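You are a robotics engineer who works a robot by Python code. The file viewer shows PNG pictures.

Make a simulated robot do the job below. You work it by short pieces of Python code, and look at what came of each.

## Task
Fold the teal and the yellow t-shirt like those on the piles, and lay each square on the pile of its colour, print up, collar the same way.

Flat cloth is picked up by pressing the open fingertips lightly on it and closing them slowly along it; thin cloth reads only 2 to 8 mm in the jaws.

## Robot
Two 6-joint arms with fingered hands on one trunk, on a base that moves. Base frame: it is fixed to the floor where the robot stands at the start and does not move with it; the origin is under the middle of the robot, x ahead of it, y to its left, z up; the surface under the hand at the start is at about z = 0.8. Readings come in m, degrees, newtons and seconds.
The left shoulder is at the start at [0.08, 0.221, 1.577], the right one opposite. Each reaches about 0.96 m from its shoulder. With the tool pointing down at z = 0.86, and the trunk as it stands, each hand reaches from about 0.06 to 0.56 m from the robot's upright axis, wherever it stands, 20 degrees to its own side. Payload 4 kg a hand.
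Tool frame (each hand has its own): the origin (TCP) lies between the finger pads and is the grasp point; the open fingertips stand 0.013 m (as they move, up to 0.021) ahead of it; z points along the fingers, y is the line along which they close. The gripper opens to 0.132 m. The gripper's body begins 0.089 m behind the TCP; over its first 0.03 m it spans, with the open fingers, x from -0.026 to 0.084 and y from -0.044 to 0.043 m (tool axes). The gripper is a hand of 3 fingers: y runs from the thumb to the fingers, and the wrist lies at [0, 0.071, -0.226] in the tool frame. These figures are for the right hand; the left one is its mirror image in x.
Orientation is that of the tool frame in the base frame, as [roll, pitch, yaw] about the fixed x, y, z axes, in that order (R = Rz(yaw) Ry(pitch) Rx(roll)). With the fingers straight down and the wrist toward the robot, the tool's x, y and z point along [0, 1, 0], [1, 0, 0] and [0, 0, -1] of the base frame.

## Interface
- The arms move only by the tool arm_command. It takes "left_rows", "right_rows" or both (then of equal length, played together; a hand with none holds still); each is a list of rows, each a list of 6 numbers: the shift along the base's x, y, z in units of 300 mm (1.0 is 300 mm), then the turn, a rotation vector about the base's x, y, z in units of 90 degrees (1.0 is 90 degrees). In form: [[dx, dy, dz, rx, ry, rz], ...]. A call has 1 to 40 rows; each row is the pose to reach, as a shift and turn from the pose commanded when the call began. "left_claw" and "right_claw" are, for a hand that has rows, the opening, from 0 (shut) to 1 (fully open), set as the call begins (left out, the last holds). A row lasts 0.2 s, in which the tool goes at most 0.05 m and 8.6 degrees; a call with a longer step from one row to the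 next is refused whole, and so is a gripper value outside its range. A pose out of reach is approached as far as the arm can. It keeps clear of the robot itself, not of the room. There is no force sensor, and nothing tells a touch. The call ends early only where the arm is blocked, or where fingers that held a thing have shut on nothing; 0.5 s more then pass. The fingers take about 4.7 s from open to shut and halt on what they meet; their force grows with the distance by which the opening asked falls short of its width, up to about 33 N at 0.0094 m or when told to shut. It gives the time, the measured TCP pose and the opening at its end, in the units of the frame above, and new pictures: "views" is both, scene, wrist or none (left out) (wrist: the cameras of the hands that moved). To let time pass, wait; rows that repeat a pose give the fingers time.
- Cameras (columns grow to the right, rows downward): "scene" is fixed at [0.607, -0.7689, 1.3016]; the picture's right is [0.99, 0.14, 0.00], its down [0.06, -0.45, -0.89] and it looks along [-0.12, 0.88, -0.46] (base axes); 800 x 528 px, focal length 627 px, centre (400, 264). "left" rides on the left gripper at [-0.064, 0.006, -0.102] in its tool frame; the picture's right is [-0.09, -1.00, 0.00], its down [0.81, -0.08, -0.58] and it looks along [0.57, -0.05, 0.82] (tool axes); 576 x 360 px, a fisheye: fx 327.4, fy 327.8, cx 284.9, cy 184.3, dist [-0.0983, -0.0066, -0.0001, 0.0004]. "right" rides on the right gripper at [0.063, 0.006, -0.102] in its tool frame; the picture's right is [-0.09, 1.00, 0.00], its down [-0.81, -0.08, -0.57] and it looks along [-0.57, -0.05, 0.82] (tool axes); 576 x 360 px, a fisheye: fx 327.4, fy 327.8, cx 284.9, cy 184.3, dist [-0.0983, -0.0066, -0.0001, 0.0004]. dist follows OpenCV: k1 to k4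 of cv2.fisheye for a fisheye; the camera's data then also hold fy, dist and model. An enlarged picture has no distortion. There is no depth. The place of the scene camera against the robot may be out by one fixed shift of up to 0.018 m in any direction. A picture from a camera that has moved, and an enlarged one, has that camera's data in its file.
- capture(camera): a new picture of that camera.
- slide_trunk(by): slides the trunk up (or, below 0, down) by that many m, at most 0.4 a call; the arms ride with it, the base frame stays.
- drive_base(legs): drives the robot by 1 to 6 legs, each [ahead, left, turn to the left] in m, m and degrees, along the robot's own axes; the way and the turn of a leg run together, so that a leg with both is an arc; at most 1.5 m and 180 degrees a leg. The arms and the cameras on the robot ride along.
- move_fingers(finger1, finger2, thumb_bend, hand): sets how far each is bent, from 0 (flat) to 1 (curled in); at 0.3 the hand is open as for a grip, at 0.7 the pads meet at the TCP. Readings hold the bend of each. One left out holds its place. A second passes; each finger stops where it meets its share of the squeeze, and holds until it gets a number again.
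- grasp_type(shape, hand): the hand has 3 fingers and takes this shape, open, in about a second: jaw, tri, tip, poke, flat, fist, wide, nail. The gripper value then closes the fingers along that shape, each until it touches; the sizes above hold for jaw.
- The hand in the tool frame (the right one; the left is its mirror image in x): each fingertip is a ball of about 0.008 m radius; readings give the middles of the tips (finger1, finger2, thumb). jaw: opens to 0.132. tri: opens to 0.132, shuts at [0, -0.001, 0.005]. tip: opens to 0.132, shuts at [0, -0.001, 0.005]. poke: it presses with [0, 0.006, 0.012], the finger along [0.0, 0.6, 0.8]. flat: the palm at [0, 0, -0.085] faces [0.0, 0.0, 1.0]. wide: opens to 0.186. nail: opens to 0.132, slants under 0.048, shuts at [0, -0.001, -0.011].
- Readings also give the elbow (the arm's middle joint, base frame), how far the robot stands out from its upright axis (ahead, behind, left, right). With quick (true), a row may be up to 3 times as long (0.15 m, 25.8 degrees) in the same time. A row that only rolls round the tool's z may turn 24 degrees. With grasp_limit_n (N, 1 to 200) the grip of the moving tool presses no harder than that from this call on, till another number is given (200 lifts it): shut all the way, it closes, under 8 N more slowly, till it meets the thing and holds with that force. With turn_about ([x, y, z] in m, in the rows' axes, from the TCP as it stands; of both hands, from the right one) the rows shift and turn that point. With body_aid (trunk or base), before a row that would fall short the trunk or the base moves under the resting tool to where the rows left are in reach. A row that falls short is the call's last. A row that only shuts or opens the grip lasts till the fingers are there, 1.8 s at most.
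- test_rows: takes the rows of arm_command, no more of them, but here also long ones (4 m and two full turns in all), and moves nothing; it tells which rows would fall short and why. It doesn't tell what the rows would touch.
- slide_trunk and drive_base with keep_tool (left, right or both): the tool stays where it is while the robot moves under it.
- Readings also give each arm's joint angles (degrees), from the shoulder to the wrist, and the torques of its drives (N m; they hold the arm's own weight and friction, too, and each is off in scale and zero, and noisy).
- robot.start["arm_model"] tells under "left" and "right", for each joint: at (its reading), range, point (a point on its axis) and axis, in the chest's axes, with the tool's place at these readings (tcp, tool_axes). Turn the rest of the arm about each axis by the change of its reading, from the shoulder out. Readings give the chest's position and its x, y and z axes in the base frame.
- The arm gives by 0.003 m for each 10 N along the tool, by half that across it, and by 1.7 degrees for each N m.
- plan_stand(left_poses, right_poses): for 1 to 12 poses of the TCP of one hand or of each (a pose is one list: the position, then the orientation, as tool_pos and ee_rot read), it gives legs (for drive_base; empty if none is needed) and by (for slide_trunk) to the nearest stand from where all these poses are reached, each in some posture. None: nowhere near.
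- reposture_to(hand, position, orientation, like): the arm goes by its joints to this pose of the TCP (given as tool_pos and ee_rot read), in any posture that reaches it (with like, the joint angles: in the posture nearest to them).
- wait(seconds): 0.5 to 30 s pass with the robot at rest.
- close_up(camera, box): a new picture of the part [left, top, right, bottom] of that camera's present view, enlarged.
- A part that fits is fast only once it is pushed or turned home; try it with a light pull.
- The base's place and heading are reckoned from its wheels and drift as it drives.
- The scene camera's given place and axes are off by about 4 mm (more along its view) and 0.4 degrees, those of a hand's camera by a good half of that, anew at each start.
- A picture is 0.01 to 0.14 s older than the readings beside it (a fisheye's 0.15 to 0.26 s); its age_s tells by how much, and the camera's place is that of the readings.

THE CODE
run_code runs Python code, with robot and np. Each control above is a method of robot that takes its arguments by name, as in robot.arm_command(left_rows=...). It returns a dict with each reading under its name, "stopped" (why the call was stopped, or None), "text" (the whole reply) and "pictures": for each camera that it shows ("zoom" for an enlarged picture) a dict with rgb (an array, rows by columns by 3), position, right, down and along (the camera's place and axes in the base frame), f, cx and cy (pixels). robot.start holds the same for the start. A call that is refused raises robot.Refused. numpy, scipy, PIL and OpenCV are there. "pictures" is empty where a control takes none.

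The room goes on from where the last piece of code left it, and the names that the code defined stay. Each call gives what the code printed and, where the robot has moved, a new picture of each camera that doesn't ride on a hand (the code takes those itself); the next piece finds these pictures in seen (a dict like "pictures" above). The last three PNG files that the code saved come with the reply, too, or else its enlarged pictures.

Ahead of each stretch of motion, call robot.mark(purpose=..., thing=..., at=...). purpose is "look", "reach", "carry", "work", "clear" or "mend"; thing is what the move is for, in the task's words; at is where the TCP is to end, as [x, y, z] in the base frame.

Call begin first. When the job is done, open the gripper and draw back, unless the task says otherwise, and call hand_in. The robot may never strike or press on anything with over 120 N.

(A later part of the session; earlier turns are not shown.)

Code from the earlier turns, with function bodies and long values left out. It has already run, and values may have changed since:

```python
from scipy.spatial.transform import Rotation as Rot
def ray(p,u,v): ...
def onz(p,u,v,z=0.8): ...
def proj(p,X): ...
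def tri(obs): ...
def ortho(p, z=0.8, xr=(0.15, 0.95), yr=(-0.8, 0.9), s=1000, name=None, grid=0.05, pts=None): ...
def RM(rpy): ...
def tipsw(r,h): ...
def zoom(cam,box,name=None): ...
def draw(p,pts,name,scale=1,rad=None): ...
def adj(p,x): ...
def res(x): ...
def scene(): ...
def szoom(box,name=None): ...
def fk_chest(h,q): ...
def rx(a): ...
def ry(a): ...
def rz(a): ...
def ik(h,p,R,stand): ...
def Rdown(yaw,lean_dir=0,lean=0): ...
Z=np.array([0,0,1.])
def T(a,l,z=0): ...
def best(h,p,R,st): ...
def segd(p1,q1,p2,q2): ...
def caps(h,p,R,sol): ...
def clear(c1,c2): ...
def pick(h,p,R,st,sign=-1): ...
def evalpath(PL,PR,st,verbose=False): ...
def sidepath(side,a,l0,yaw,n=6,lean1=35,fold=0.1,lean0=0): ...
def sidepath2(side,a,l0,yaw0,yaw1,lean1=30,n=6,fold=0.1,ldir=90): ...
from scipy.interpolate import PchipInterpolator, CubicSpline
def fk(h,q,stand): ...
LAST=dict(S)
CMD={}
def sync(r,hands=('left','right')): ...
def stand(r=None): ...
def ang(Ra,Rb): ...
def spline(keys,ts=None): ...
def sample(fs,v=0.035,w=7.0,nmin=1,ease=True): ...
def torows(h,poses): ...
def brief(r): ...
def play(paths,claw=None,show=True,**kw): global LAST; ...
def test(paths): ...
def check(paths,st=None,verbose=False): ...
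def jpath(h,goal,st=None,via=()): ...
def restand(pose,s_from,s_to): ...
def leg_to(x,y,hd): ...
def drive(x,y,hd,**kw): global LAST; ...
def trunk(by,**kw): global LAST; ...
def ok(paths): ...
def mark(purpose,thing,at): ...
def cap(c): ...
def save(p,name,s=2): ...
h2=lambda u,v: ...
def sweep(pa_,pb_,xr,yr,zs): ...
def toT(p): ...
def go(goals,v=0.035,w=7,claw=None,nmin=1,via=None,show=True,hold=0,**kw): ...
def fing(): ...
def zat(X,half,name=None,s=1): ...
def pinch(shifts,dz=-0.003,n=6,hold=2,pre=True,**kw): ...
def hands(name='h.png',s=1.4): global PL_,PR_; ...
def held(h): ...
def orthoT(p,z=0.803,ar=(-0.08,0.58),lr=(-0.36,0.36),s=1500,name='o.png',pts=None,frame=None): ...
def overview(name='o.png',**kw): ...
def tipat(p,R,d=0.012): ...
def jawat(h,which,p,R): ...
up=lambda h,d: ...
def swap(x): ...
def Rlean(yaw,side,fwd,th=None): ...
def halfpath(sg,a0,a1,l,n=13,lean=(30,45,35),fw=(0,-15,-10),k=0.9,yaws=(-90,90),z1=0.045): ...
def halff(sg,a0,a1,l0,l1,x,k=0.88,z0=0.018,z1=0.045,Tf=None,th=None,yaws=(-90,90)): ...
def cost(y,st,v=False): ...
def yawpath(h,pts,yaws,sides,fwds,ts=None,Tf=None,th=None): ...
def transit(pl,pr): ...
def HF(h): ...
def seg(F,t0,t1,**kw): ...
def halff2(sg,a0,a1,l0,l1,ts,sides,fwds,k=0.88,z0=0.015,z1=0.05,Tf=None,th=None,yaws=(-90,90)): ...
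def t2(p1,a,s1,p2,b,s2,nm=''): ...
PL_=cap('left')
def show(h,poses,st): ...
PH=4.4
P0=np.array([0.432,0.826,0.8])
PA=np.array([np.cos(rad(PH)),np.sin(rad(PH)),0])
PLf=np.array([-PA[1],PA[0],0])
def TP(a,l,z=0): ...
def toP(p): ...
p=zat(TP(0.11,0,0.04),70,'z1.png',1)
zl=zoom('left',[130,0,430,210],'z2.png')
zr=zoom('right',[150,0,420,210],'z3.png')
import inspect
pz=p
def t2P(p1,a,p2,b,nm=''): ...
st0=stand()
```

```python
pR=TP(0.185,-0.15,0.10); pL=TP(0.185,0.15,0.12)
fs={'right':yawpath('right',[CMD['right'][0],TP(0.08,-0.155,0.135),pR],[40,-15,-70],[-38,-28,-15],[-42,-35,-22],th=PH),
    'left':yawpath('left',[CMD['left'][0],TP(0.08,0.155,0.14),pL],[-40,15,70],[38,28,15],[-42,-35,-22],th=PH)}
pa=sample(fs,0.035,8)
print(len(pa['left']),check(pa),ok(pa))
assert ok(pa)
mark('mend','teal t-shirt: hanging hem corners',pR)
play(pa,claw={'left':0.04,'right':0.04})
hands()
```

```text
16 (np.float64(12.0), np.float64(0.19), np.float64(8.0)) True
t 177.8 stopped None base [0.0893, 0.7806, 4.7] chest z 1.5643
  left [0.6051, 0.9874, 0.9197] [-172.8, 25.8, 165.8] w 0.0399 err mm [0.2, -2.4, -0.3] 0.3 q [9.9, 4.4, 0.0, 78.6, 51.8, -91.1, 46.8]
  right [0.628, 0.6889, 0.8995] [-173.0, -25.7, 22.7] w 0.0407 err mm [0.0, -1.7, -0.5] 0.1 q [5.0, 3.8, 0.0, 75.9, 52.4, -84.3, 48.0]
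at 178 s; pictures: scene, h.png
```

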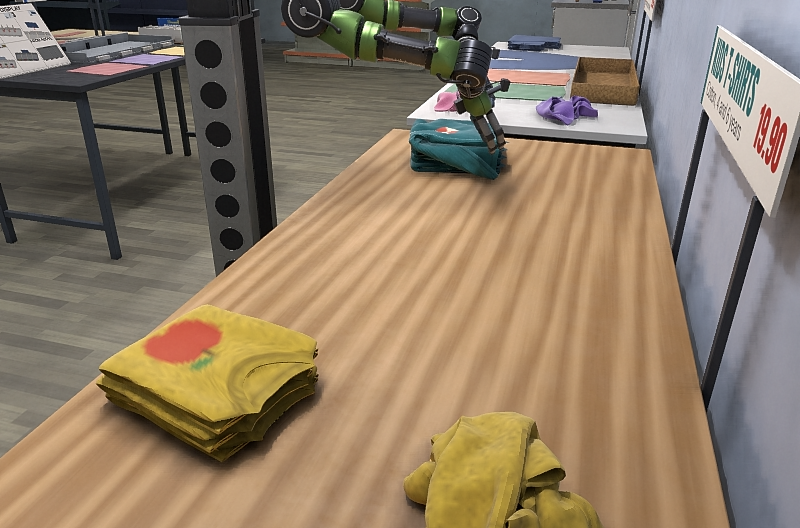

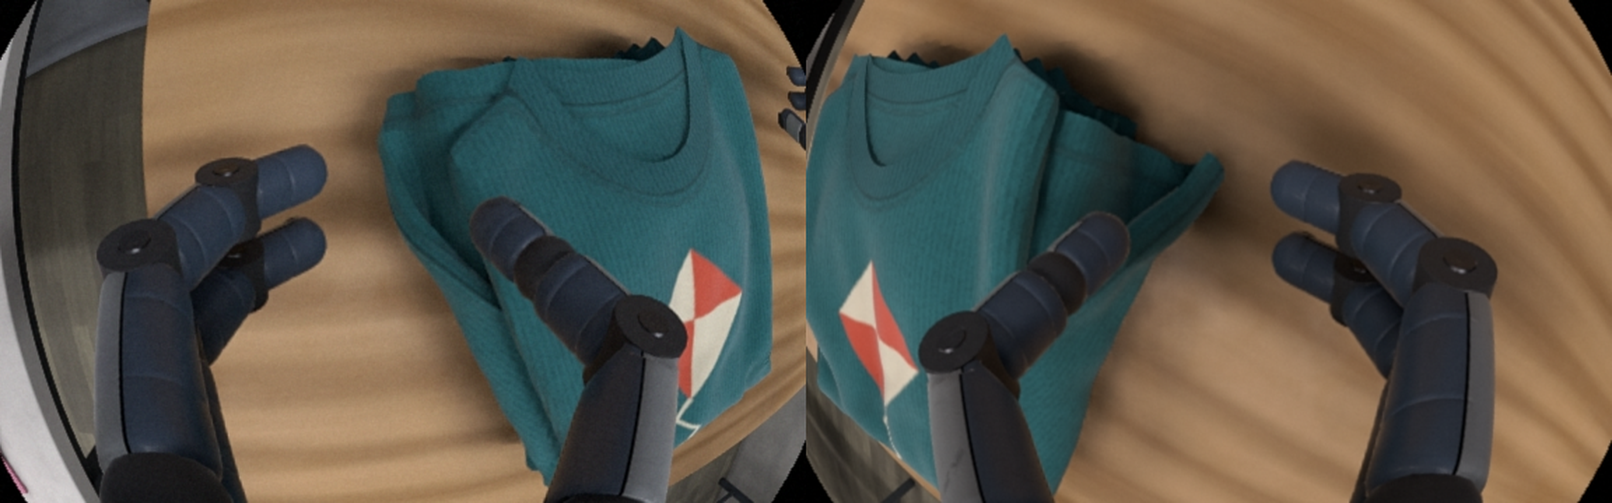

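```python
zl2=zoom('left',[250,10,490,250],'z2.png')
zr2=zoom('right',[100,10,340,250],'z3.png')
print(zl2['rgb'].shape)
orthoT(PL_,z=0.87,ar=(-0.05,0.3),lr=(-0.2,0.2),s=2000,name='o1.png',frame=(P0,PA,PLf))
```

```text
(576, 576, 3)
at 178 s; pictures: z2.png, z3.png, o1.png
```

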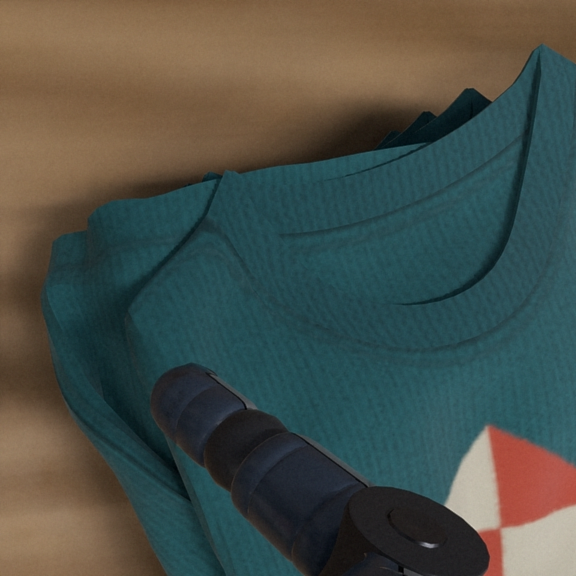

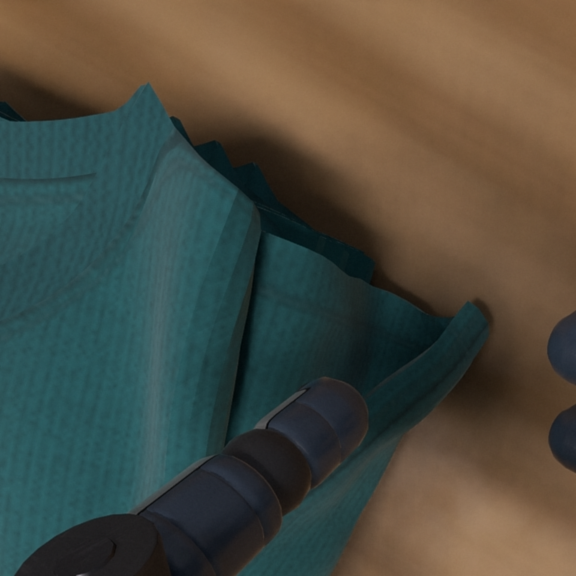

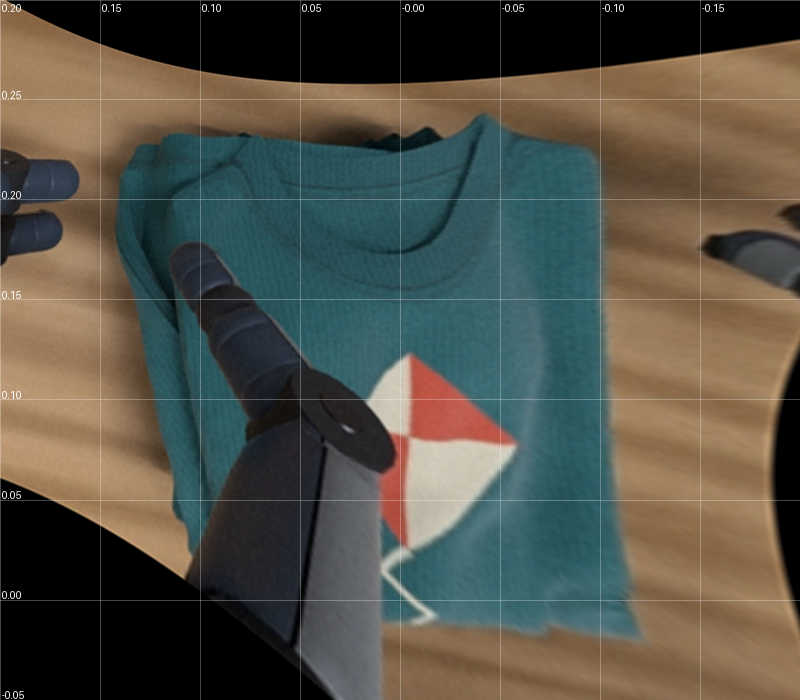

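```python
t2P(zl2,(543,45),zr2,(148,85),'R neck tip')
t2P(pz,(710,243),zr2,(148,85),'R neck tip sc')
t2P(pz,(672,238),zr2,(258,212),'R shoulder corner')
t2P(pz,(652,273),zr2,(325,258),'hem at pile edge')
t2P(pz,(648,432),zr2,(470,302),'R seam corner')
t2P(pz,(625,456),zr2,(490,325),'R fold corner')
t2P(zl,(255,460),zl2,(55,240),'L corner a')
t2P(zl,(255,460),zl2,(42,295),'L corner b')
t2P(zl,(255,460),zl2,(90,212),'L corner c')
t2P(zl2,(230,172),PR_,((866-806)/1.4,57/1.4),'L neck tip')
t2P(pz,(667,175),zl2,(230,172),'L neck tip sc')
t2P(zl2,(489,425),PR_,((872-806)/1.4,262/1.4),'kite tip')
for z in (0.83,0.84,0.85,0.86,0.87,0.88):
    print(z,[np.round(toP(onz(zl2,*q,z)),3)[:2].tolist() for q in ((55,240),(42,295),(90,212),(128,315),(190,500))])
```

```text
R neck tip [ 0.239 -0.044  0.068] [0.0039 0.0039]
R neck tip sc [ 0.24  -0.043  0.065] [0.0038 0.0038]
R shoulder corner [ 0.217 -0.089  0.081] [0.0052 0.0052]
hem at pile edge [ 0.21  -0.103  0.07 ] [0.0037 0.0037]
R seam corner [ 0.21  -0.134  0.009] [0.0035 0.0035]
R fold corner [ 0.202 -0.142  0.001] [0.0015 0.0015]
L corner a [0.232 0.129 0.03 ] [0.0062 0.0062]
L corner b [0.215 0.135 0.037] [0.0004 0.0004]
L corner c [0.236 0.122 0.032] [0.014 0.014]
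L neck tip [0.228 0.071 0.069] [0.0044 0.0044]
L neck tip sc [0.233 0.069 0.066] [0.0005 0.0005]
kite tip [0.125 0.003 0.08 ] [0.0026 0.0026]
0.83 [[0.233, 0.123], [0.215, 0.134], [0.239, 0.107], [0.198, 0.104], [0.117, 0.098]]
0.84 [[0.231, 0.125], [0.214, 0.135], [0.237, 0.11], [0.199, 0.106], [0.121, 0.101]]
0.85 [[0.23, 0.127], [0.214, 0.136], [0.236, 0.112], [0.199, 0.109], [0.125, 0.104]]
0.86 [[0.229, 0.129], [0.213, 0.138], [0.234, 0.115], [0.199, 0.112], [0.129, 0.107]]
0.87 [[0.227, 0.13], [0.213, 0.139], [0.232, 0.118], [0.199, 0.114], [0.134, 0.11]]
0.88 [[0.226, 0.132], [0.212, 0.14], [0.23, 0.12], [0.2, 0.117], [0.138, 0.113]]
at 178 s; pictures: none, as the robot has not moved
```

```python
p,R=CMD['right']
def intool(pic,u,v,x,h='right'):
    p=np.array(LAST[h+'_tool_pos']); R=Rot.from_euler('xyz',LAST[h+'_ee_rot'],degrees=True).as_matrix()
    o=R.T@(np.array(pic['position'])-p); d=R.T@ray(pic,u,v); return o+d*(x-o[0])/d[0]
for nm,uv,x in (('tip',(1100,240),0),('dist joint',(1060,280),0),('knuckle',(957,338),0.012),('base',(1010,495),0.011),('f1 tip',(1298,188),0.012),('f1 kn1',(1372,188),0.022),('f1 kn2',(1460,262),0.023)):
    print(nm,np.round(intool(PR_,(uv[0]-806)/1.4,uv[1]/1.4,x),3))
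print(LAST['right_fingertips'])
```

```text
tip [ 0.    -0.029  0.001]
dist joint [ 0.    -0.036 -0.016]
knuckle [ 0.012 -0.047 -0.049]
base [ 0.011 -0.026 -0.08 ]
f1 tip [ 0.012  0.024 -0.002]
f1 kn1 [ 0.022  0.036 -0.023]
f1 kn2 [ 0.023  0.043 -0.051]
[[0.0118, 0.0281, 0.0064], [-0.0118, 0.0281, 0.0048], [0.0003, -0.0288, 0.0037]]
at 178 s; pictures: none, as the robot has not moved
```

```python
RRg=Rlean(-88,-17,-12,th=PH); RLg=Rlean(88,22,-12,th=PH)
gR=(TP(0.19,-0.147,0.055),RRg); gL=(TP(0.208,0.152,0.075),RLg)
print(evalpath([gL],[gR],stand()))
mark('mend','teal t-shirt: hanging hem corners',gR[0])
go({'right':gR,'left':gL},claw={'left':0.03,'right':0.024},v=0.02)
hands()
zl3=zoom('left',[200,30,440,270],'z2.png')
zr3=zoom('right',[140,30,380,270],'z3.png')
```

```text
(np.float64(29.7), np.float64(0.23), 0)
t 179.3 stopped None base [0.0893, 0.7806, 4.7] chest z 1.5643
  left [0.6277, 0.9914, 0.8749] [-158.1, 12.1, -175.1] w 0.0289 err mm [-0.0, -2.1, -0.1] 0.4 q [12.6, 16.4, 0.0, 52.1, 62.4, -85.4, 54.5]
  right [0.6333, 0.6916, 0.8551] [-163.2, -12.5, 4.7] w 0.0247 err mm [0.6, -2.4, 0.1] 0.2 q [5.9, 10.9, 0.0, 58.5, 60.0, -77.2, 58.5]
at 179 s; pictures: scene, h.png, z2.png, z3.png
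```

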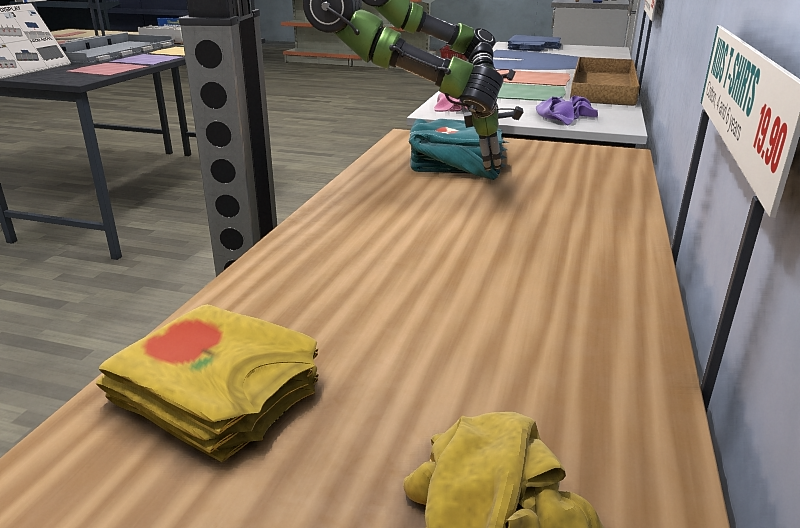

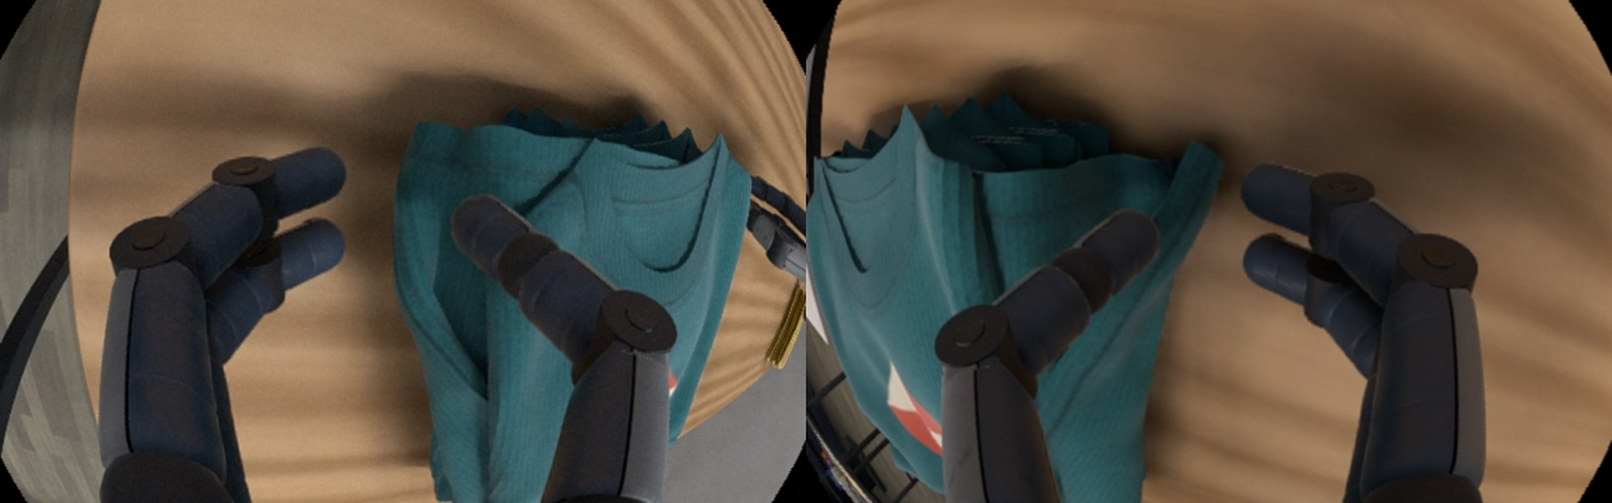

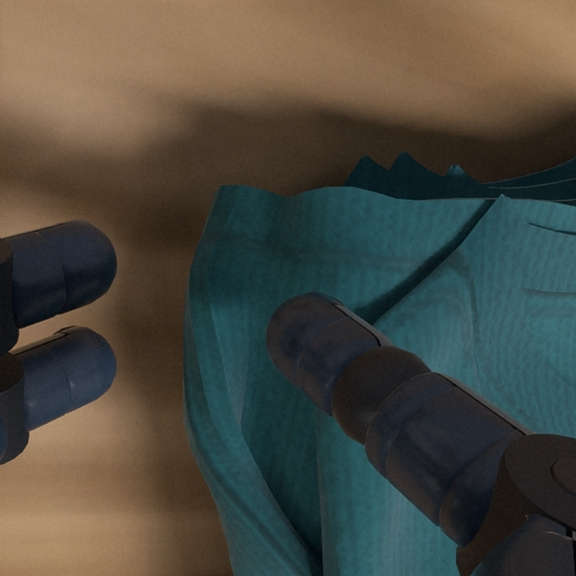

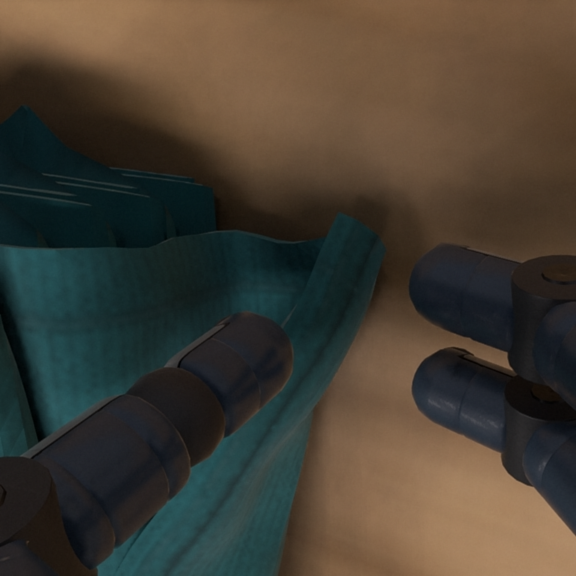

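```python
t2P(zl3,(221,185),zl2,(53,240),'L seam corner')
t2P(zl3,(285,195),zl2,(85,232),'L trough?')
t2P(zl3,(335,187),zl2,(110,203),'L bulge')
t2P(zl3,(502,195),zl2,(230,172),'L neck tip')
t2P(zl3,(320,570),zl2,(190,500),'L seam at slit')
t2P(zr3,(337,213),zr2,(470,302),'R seam corner')
t2P(zr3,(385,245),zr2,(490,325),'R fold corner')
t2P(zr3,(322,240),zr2,(452,318),'R trough')
print('L cam',np.round(toP(zl3['position']),3),np.round(toP(zl2['position']),3),np.round(toP(zl['position']),3))
for q in ((221,185),(190,280),(185,400),(285,195),(335,187),(240,430)):
    print(q,[np.round(toP(onz(zl3,*q,z)),3)[:2].tolist() for z in (0.81,0.83,0.85,0.87)])
for q in ((337,213),(385,245),(322,240),(290,320),(330,390)):
    print(q,[np.round(toP(onz(zr3,*q,z)),3)[:2].tolist() for z in (0.80,0.81,0.82,0.83)])
```

```text
L seam corner [0.232 0.125 0.033] [0.0005 0.0005]
L trough? [0.231 0.115 0.046] [0.0003 0.0003]
L bulge [0.234 0.108 0.057] [0.0011 0.0011]
L neck tip [0.232 0.07  0.067] [0.0002 0.0002]
L seam at slit [0.133 0.107 0.065] [0.0019 0.0019]
R seam corner [ 0.208 -0.134  0.019] [0.0012 0.0012]
R fold corner [ 0.201 -0.144  0.015] [0.0003 0.0003]
R trough [ 0.201 -0.129  0.016] [0.0012 0.0012]
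L cam [0.25  0.194 0.179] [0.204 0.161 0.238] [-0.139  0.136  0.202]
(221, 185) [[0.229, 0.114], [0.231, 0.124], [0.234, 0.133], [0.236, 0.142]]
(190, 280) [[0.202, 0.123], [0.208, 0.131], [0.214, 0.14], [0.219, 0.148]]
(185, 400) [[0.164, 0.124], [0.174, 0.132], [0.184, 0.14], [0.194, 0.149]]
(285, 195) [[0.226, 0.093], [0.228, 0.105], [0.231, 0.117], [0.234, 0.129]]
(335, 187) [[0.227, 0.076], [0.23, 0.09], [0.233, 0.104], [0.236, 0.118]]
(240, 430) [[0.149, 0.104], [0.161, 0.114], [0.173, 0.125], [0.185, 0.136]]
(337, 213) [[0.205, -0.127], [0.207, -0.13], [0.209, -0.134], [0.21, -0.138]]
(385, 245) [[0.198, -0.14], [0.2, -0.142], [0.202, -0.145], [0.204, -0.148]]
(322, 240) [[0.198, -0.122], [0.2, -0.126], [0.202, -0.13], [0.204, -0.134]]
(290, 320) [[0.175, -0.112], [0.179, -0.116], [0.182, -0.12], [0.186, -0.125]]
(330, 390) [[0.154, -0.123], [0.159, -0.126], [0.164, -0.13], [0.169, -0.134]]
at 179 s; pictures: none, as the robot has not moved
```

```python
for h in CMD: CMD[h]=(np.array(LAST[h+'_tool_pos']),CMD[h][1])
def fpose(pf,R,op,which='f'):
    """TCP pose that puts the finger (or thumb) ball centres at pf for the opening op"""
    o=np.array([0,op/2+0.008,0.005]) if which=='f' else np.array([0,-op/2-0.009,0.004])
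    return (np.array(pf)-R@o,R)
for yaw,side,fwd in ((90,55,-5),(90,55,-15),(80,52,-15),(100,52,-15),(100,52,-25),(90,48,-15)):
    R=Rlean(yaw,side,fwd,th=PH)
    PLs=[fpose(TP(0.218,0.15,0.014),R,0.075),fpose(TP(0.218,0.114,0.014),R,0.075),fpose(TP(0.218,0.132,0.056),R,0.0)]
    p=PLs[1][0]
    print((yaw,side,fwd),evalpath(PLs,None,stand()),'x',np.round([R[:,0]@PA,R[:,0]@PLf,R[2,0]],2),'y',np.round([R[:,1]@PA,R[:,1]@PLf,R[2,1]],2),'thumb',np.round(toP(p+R@[0,-0.0465,0.004]),3),'wrist',np.round(toP(p+R@[0,0.071,-0.226]),3))
```

```text
(90, 55, -5) (-99, -1, 999) x [-1.   -0.04 -0.07] y [ 0.04  0.57 -0.82] thumb [0.214 0.062 0.09 ] wrist [0.202 0.318 0.125]
(90, 55, -15) (-99, -1, 999) x [-0.97 -0.12 -0.22] y [ 0.12  0.58 -0.81] thumb [0.207 0.062 0.089] wrist [0.17  0.316 0.119]
(80, 52, -15) (-99, -1, 999) x [-0.93 -0.   -0.36] y [ 0.28  0.63 -0.73] thumb [0.192 0.057 0.082] wrist [0.173 0.31  0.131]
(100, 52, -15) (-99, -1, 999) x [-0.97 -0.22 -0.09] y [-0.06  0.59 -0.81] thumb [0.223 0.061 0.089] wrist [0.165 0.309 0.129]
(100, 52, -25) (-99, -1, 999) x [-0.93 -0.29 -0.23] y [ 0.02  0.58 -0.81] thumb [0.216 0.061 0.089] wrist [0.134 0.305 0.117]
(90, 48, -15) (-99, -1, 999) x [-0.97 -0.1  -0.23] y [ 0.1   0.67 -0.73] thumb [0.208 0.053 0.082] wrist [0.168 0.301 0.143]
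at 179 s; pictures: none, as the robot has not moved
```

```python
st0=stand()
for cz in (1.52,1.48,1.44,1.40,1.36,1.30):
    st=(*st0[:3],cz); out=[]
    for yaw,side,fwd in ((90,55,-5),(100,52,-20),(105,50,-30),(90,48,-15)):
        R=Rlean(yaw,side,fwd,th=PH)
        PLs=[fpose(TP(0.218,0.15,0.014),R,0.075),fpose(TP(0.218,0.114,0.014),R,0.075),fpose(TP(0.218,0.132,0.056),R,0.0)]
        out.append(float(evalpath(PLs,None,st)[0]))
    PRs=[(TP(0.197,-0.139,0.015),RRg),(TP(0.245,-0.13,0.07),RRg),(TP(0.25,-0.02,0.07),Rlean(-80,-30,-12,th=PH))]
    print(cz,out,evalpath(None,PRs,st)[0], pick('left',*PLs[1],st)[0].round() if pick('left',*PLs[1],st) else None)
```

```text
1.52 [-99.0, -99.0, -99.0, -99.0] 33.2 None
1.48 [-99.0, 17.7, 22.6, 15.0] 31.6 [ 12.  19.  42.  86. -95.  48.]
1.44 [8.0, 18.2, 23.8, 14.1] 27.9 [ 12.  14.  57.  87. -96.  58.]
1.4 [7.8, 18.8, 24.8, 13.6] 24.3 [ 12.  12.  68.  88. -96.  66.]
1.36 [8.1, 19.4, 25.7, 13.4] 20.9 [ 12.  10.  77.  89. -96.  74.]
1.3 [9.0, 20.3, 27.0, 13.4] 15.9 [ 12.   9.  88.  90. -97.  84.]
at 179 s; pictures: none, as the robot has not moved
```

```python
mark('mend','teal t-shirt: hanging hem corners',TP(0.197,-0.139,0.015))
trunk(-0.10,keep_tool='both')
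RLs=Rlean(100,52,-20,th=PH)
l1=fpose(TP(0.216,0.155,0.022),RLs,0.075); l2=fpose(TP(0.218,0.140,0.014),RLs,0.075); l3=fpose(TP(0.218,0.116,0.014),RLs,0.075)
lm=(TP(0.212,0.15,0.075),Rlean(95,42,-17,th=PH))
r1=fpose(TP(0.197,-0.120,0.0225),RRg,0.024,'t')
print(np.round(toP(r1[0]),3),np.round(toP(r1[0]+RRg@[-0.012,0.02,0.005]),3),np.round(toP(r1[0]+RRg@[0.012,0.02,0.005]),3))
fs={'left':spline([CMD['left'],lm,l1,l2,l3],[0,0.35,0.7,0.85,1]),'right':spline([CMD['right'],r1])}
pa=sample(fs,0.012,5,nmin=12)
print(len(pa['left']),check(pa)); assert ok(pa)
play(pa,claw={'left':0.075})
hands()
```

```text
t 181.3 stopped None base [0.0893, 0.7806, 4.7] chest z 1.4653
  left [0.6274, 0.9916, 0.875] [-158.1, 12.1, -175.2] w 0.0289 err mm [0.0, 0.0, 0.0] 0.0 q [12.6, 10.6, 0.0, 77.7, 62.3, -94.6, 71.8]
  right [0.6328, 0.6916, 0.8555] [-163.3, -12.6, 4.7] w 0.0247 err mm [0.0, 0.0, 0.0] 0.0 q [5.9, 5.5, 0.0, 82.8, 57.7, -87.1, 74.8]
[ 0.198 -0.141  0.02 ] [ 0.188 -0.159  0.007] [ 0.212 -0.159  0.012]
13 (np.float64(17.4), np.float64(0.168), np.float64(6.1))
t 184.5 stopped None base [0.0893, 0.7806, 4.7] chest z 1.4655
  left [0.6419, 0.9363, 0.8532] [-125.0, 9.3, -160.8] w 0.0756 err mm [0.3, 0.6, -0.5] 0.3 q [14.3, 17.1, 0.0, 45.1, 94.0, -93.0, 52.9]
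  right [0.64, 0.7005, 0.821] [-163.4, -12.4, 4.2] w 0.0247 err mm [0.2, 0.2, 0.7] 0.5 q [4.6, 7.7, 0.0, 74.2, 58.1, -82.3, 70.4]
at 185 s; pictures: scene, h.png
```

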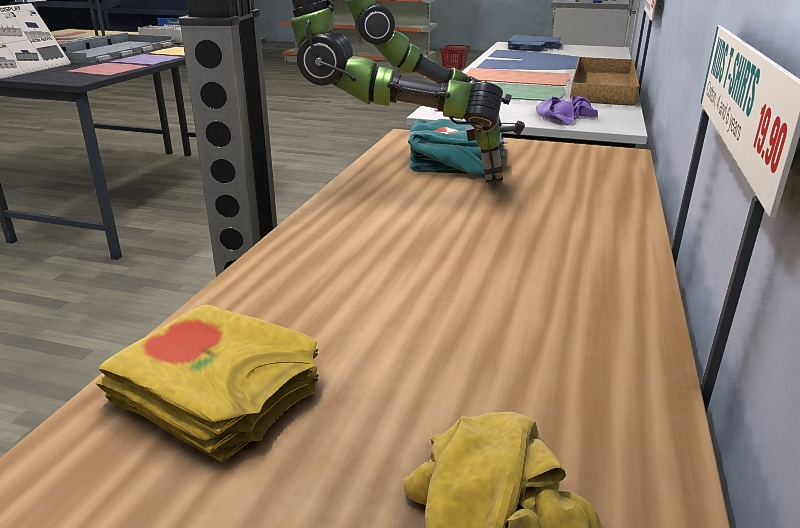

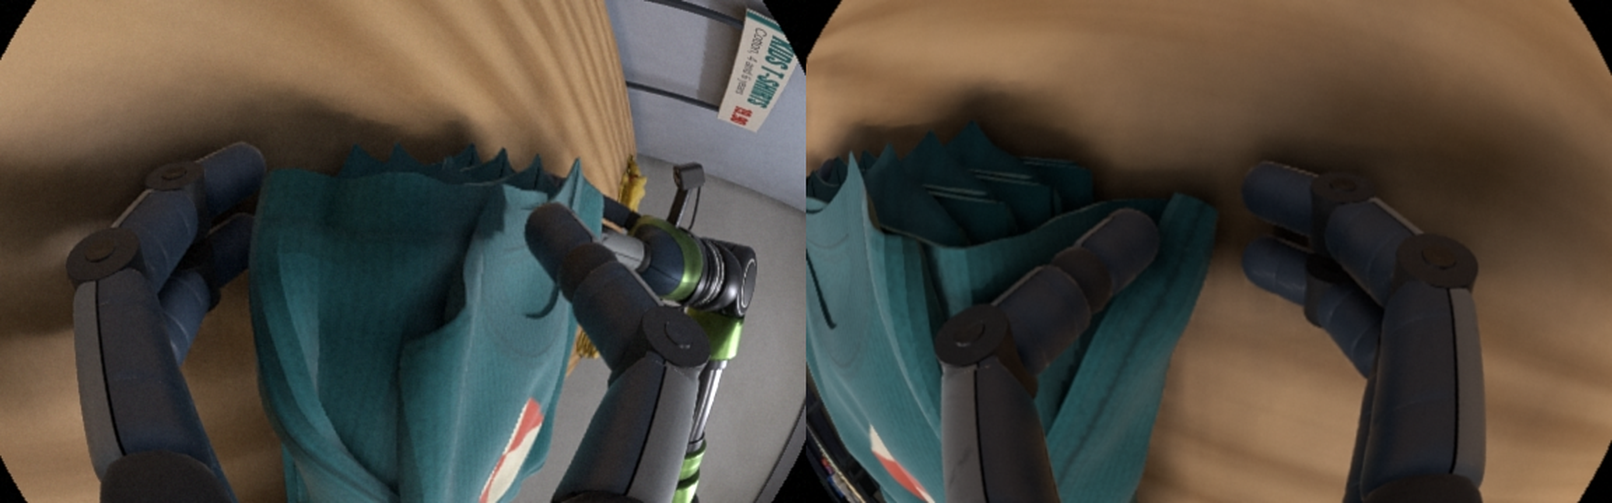

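```python
ks=[0,3,6,9,13,15]; fl=PchipInterpolator(ks,[[0.218,0.116,0.014],[0.218,0.117,0.030],[0.218,0.123,0.045],[0.218,0.129,0.054],[0.218,0.132,0.058],[0.218,0.132,0.058]])
PLs=[fpose(TP(*fl(i)),RLs,max(0.075-0.0056*i,0.004)) for i in range(1,16)]
pr,Rr=CMD['right']
PRs=[(pr+(PLf*0.005-PA*0.002)*min(i/4,1),Rr) for i in range(1,16)]
pa={'left':PLs,'right':PRs}; assert ok(pa)
play(pa,claw={'left':0,'right':0})
print(held('left'),held('right'))
hands()
```

```text
t 188.0 stopped None base [0.0893, 0.7806, 4.7] chest z 1.4654
  left [0.6382, 0.9716, 0.8688] [-125.0, 9.2, -160.8] w 0.0 err mm [0.1, -0.7, -0.1] 0.2 q [18.8, 17.0, 0.0, 48.2, 92.4, -96.9, 56.2]
  right [0.638, 0.705, 0.82] [-163.3, -12.4, 4.2] w 0.0 err mm [0.6, -0.1, -0.3] 0.4 q [4.0, 7.4, 0.0, 74.4, 58.3, -81.7, 70.6]
0.0118 0.0072
at 188 s; pictures: scene, h.png
```

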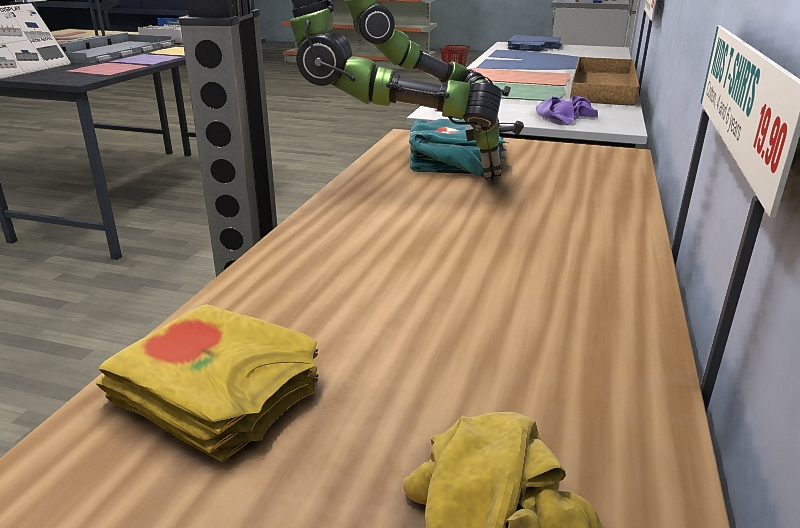

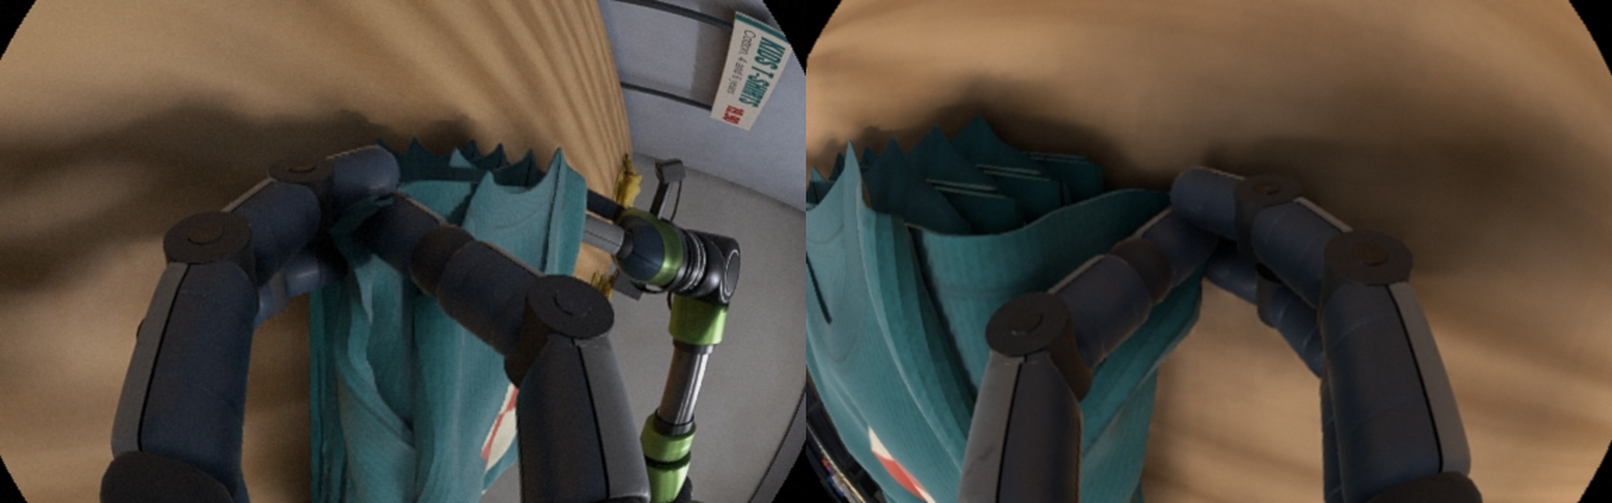

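```python
z=zoom('right',[190,80,350,240],'z2.png')
zat(TP(0.19,-0.13,0.03),35,'z1.png',1)
print(LAST['right_fingertips'],LAST['left_fingertips'])
```

```text
[[0.0117, 0.0015, 0.0056], [-0.0125, 0.0055, 0.0065], [0.0003, -0.0037, 0.0055]] [[-0.0129, 0.0086, 0.0066], [0.0114, 0.0174, 0.0024], [-0.001, 0.0012, 0.0022]]
at 188 s; pictures: z2.png, z1.png
```

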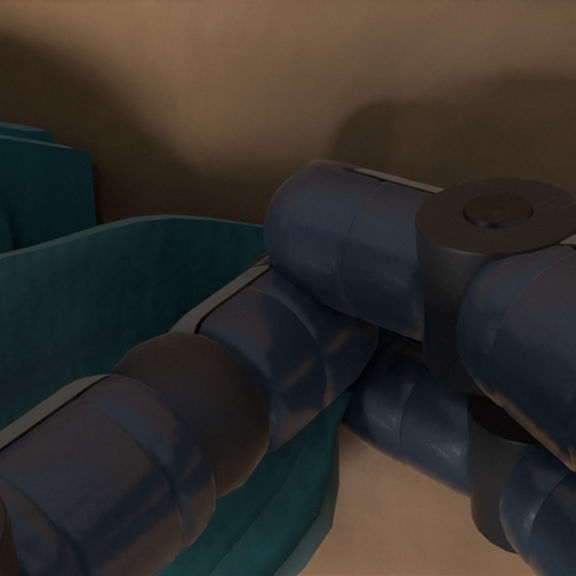

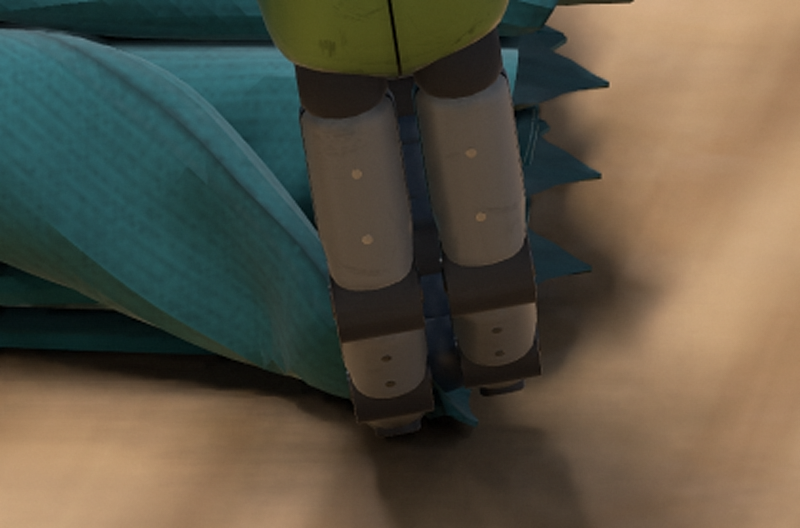

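```python
gR=(TP(0.225,-0.14,0.062),Rlean(-85,-24,-10,th=PH))
mark('mend','teal t-shirt: right hem flap',gR[0])
go({'right':gR},v=0.012)
print(held('left'),held('right'))
hands(); zat(TP(0.17,-0.11,0.04),50,'z1.png',1)
```

```text
t 189.8 stopped None base [0.0893, 0.7806, 4.7] chest z 1.4654
  left [0.6383, 0.9718, 0.8687] [-125.0, 9.2, -160.8] w 0.0 err mm [0.2, -0.5, -0.2] 0.2 q [18.9, 17.0, 0.0, 48.3, 92.4, -96.9, 56.3]
  right [0.6672, 0.704, 0.8616] [-156.6, -11.4, 6.6] w 0.0 err mm [0.1, 0.3, -0.4] 0.5 q [7.0, 13.9, 0.0, 70.3, 63.9, -90.2, 70.6]
0.0123 0.0056
at 190 s; pictures: scene, h.png, z1.png
```

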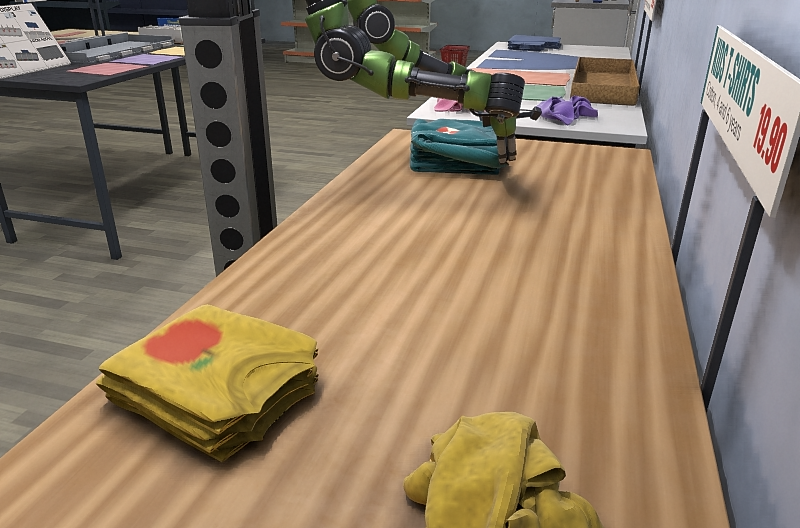

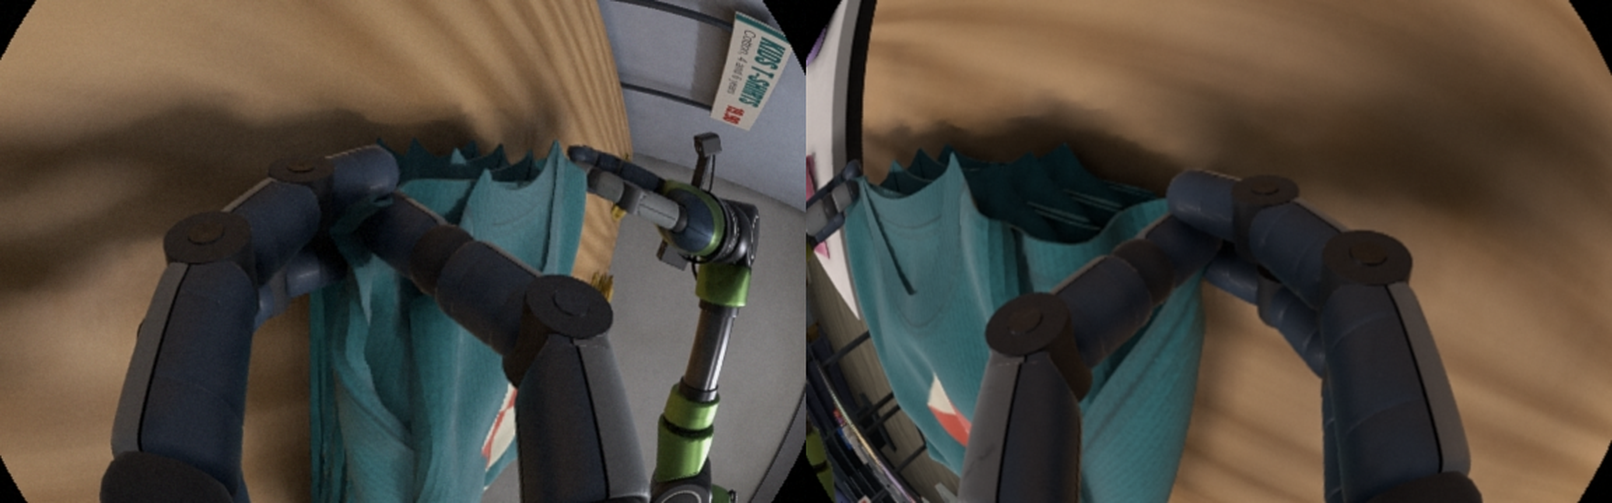

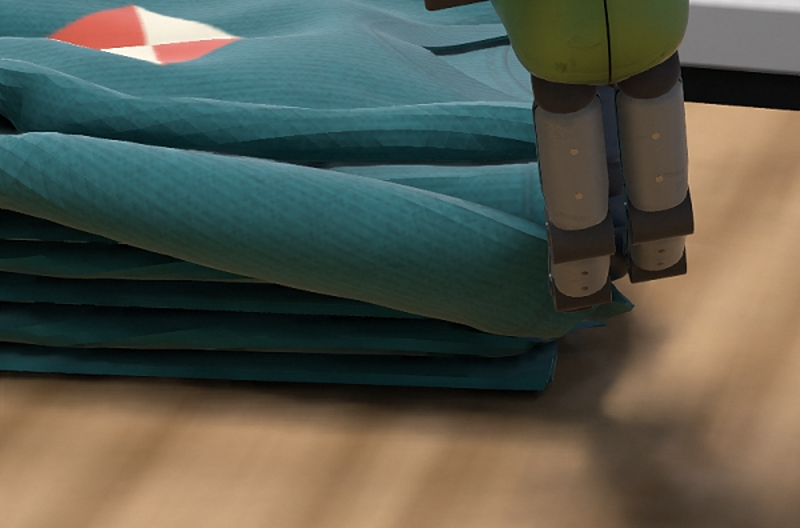

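```python
fs={'right':yawpath('right',[CMD['right'][0],TP(0.243,-0.12,0.079),TP(0.255,-0.075,0.083),TP(0.256,-0.02,0.083)],[-85,-82,-80,-80],[-24,-26,-28,-28],[-10,-10,-10,-10],ts=[0,0.25,0.6,1],th=PH),
    'left':yawpath('left',[CMD['left'][0],TP(0.233,0.122,0.078),TP(0.243,0.10,0.082),TP(0.247,0.07,0.082)],[100,95,90,88],[52,44,36,32],[-20,-16,-12,-10],ts=[0,0.3,0.65,1],th=PH)}
pa=sample(fs,0.014,5)
print(len(pa['left']),check(pa)); assert ok(pa)
mark('mend','teal t-shirt: hem flaps',pa['right'][-1][0])
play(pa)
print(held('left'),held('right'))
hands(); zat(TP(0.14,-0.05,0.04),65,'z1.png',1)
```

```text
11 (np.float64(18.7), np.float64(0.02), np.float64(3.0))
t 192.8 stopped None base [0.0893, 0.7806, 4.7] chest z 1.4654
  left [0.6732, 0.9148, 0.8818] [-148.1, 10.7, -174.9] w 0.0 err mm [0.3, 0.1, -0.2] 0.4 q [5.5, 18.1, 0.0, 63.8, 72.2, -89.0, 70.3]
  right [0.6887, 0.8258, 0.8827] [-153.7, -14.0, 10.8] w 0.0 err mm [-0.1, 0.1, -0.3] 0.4 q [-6.0, 20.1, 0.0, 63.4, 67.7, -81.9, 70.9]
0.0118 0.002
at 194 s; pictures: scene, h.png, z1.png
```

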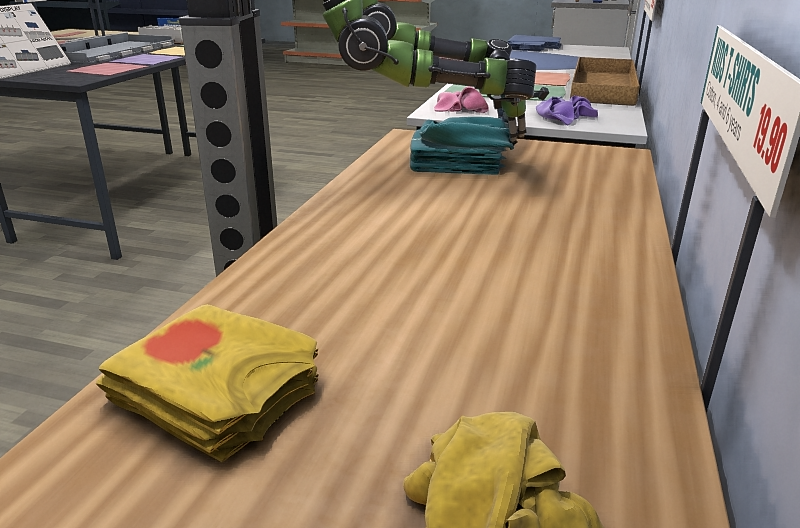

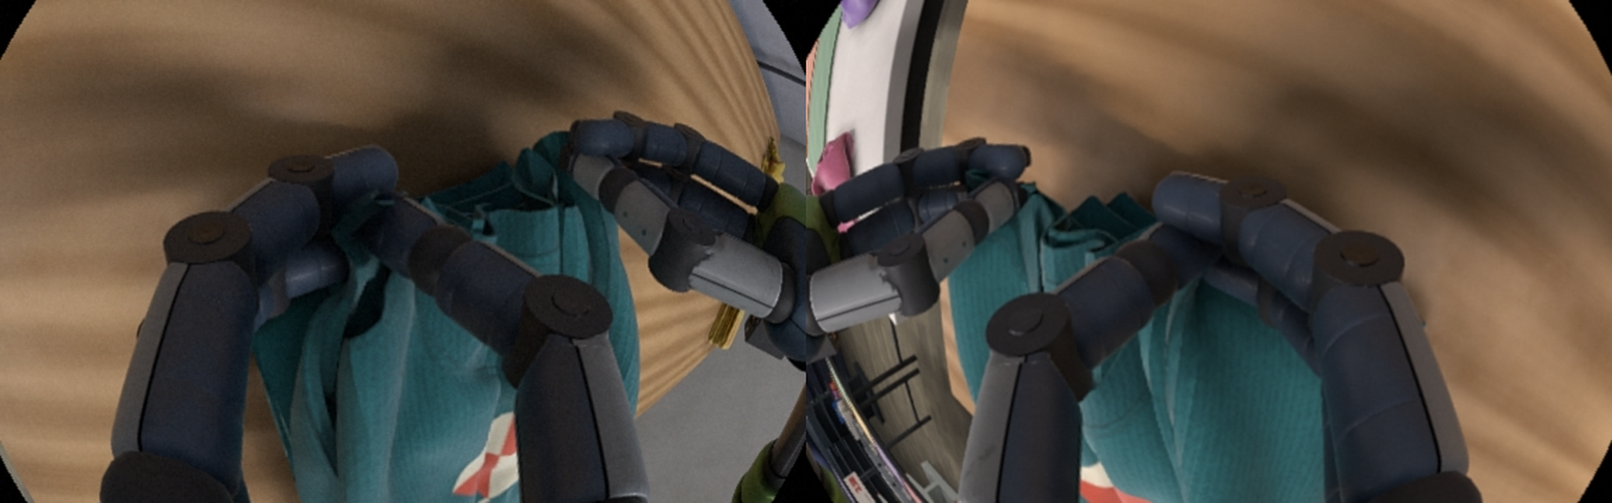

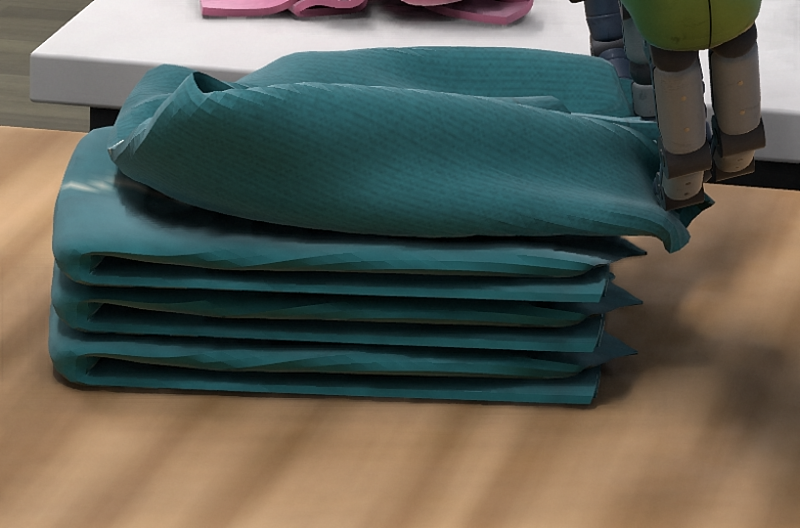

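```python
pl,Rl=CMD['left']; pr,Rr=CMD['right']
fs={'right':yawpath('right',[pr,pr+PA*0.012+Z*0.012,TP(0.262,-0.04,0.13),TP(0.235,-0.075,0.165)],[-80,-80,-80,-80],[-28,-28,-24,-20],[-10,-10,-12,-15],ts=[0,0.35,0.7,1],th=PH),
    'left':yawpath('left',[pl,pl+PA*0.018+Z*0.004,TP(0.265,0.08,0.125),TP(0.235,0.095,0.165)],[88,88,84,80],[32,32,26,20],[-10,-10,-12,-15],ts=[0,0.35,0.7,1],th=PH)}
pa=sample(fs,0.018,5)
for h in pa: pa[h]=[CMD[h]]*3+pa[h]
print(len(pa['left']),check(pa)); assert ok(pa)
mark('mend','teal t-shirt: shoulders',pa['right'][-1][0])
play(pa,claw={'left':0.035,'right':0.035})
hands(); pz=zat(TP(0.14,-0.05,0.04),65,'z1.png',1)
```

```text
11 (np.float64(17.9), np.float64(0.02), np.float64(6.0))
t 196.8 stopped None base [0.0893, 0.7806, 4.7] chest z 1.4654
  left [0.6594, 0.9388, 0.9647] [-162.3, 18.3, 177.1] w 0.035 err mm [0.4, 0.1, -0.3] 0.4 q [4.4, 12.7, 0.0, 90.5, 60.4, -97.3, 79.5]
  right [0.6725, 0.7696, 0.9644] [-162.0, -17.7, 11.3] w 0.0357 err mm [0.4, 0.3, -0.6] 0.4 q [-2.7, 12.4, 0.0, 91.0, 58.9, -90.8, 84.3]
at 197 s; pictures: scene, h.png, z1.png
```

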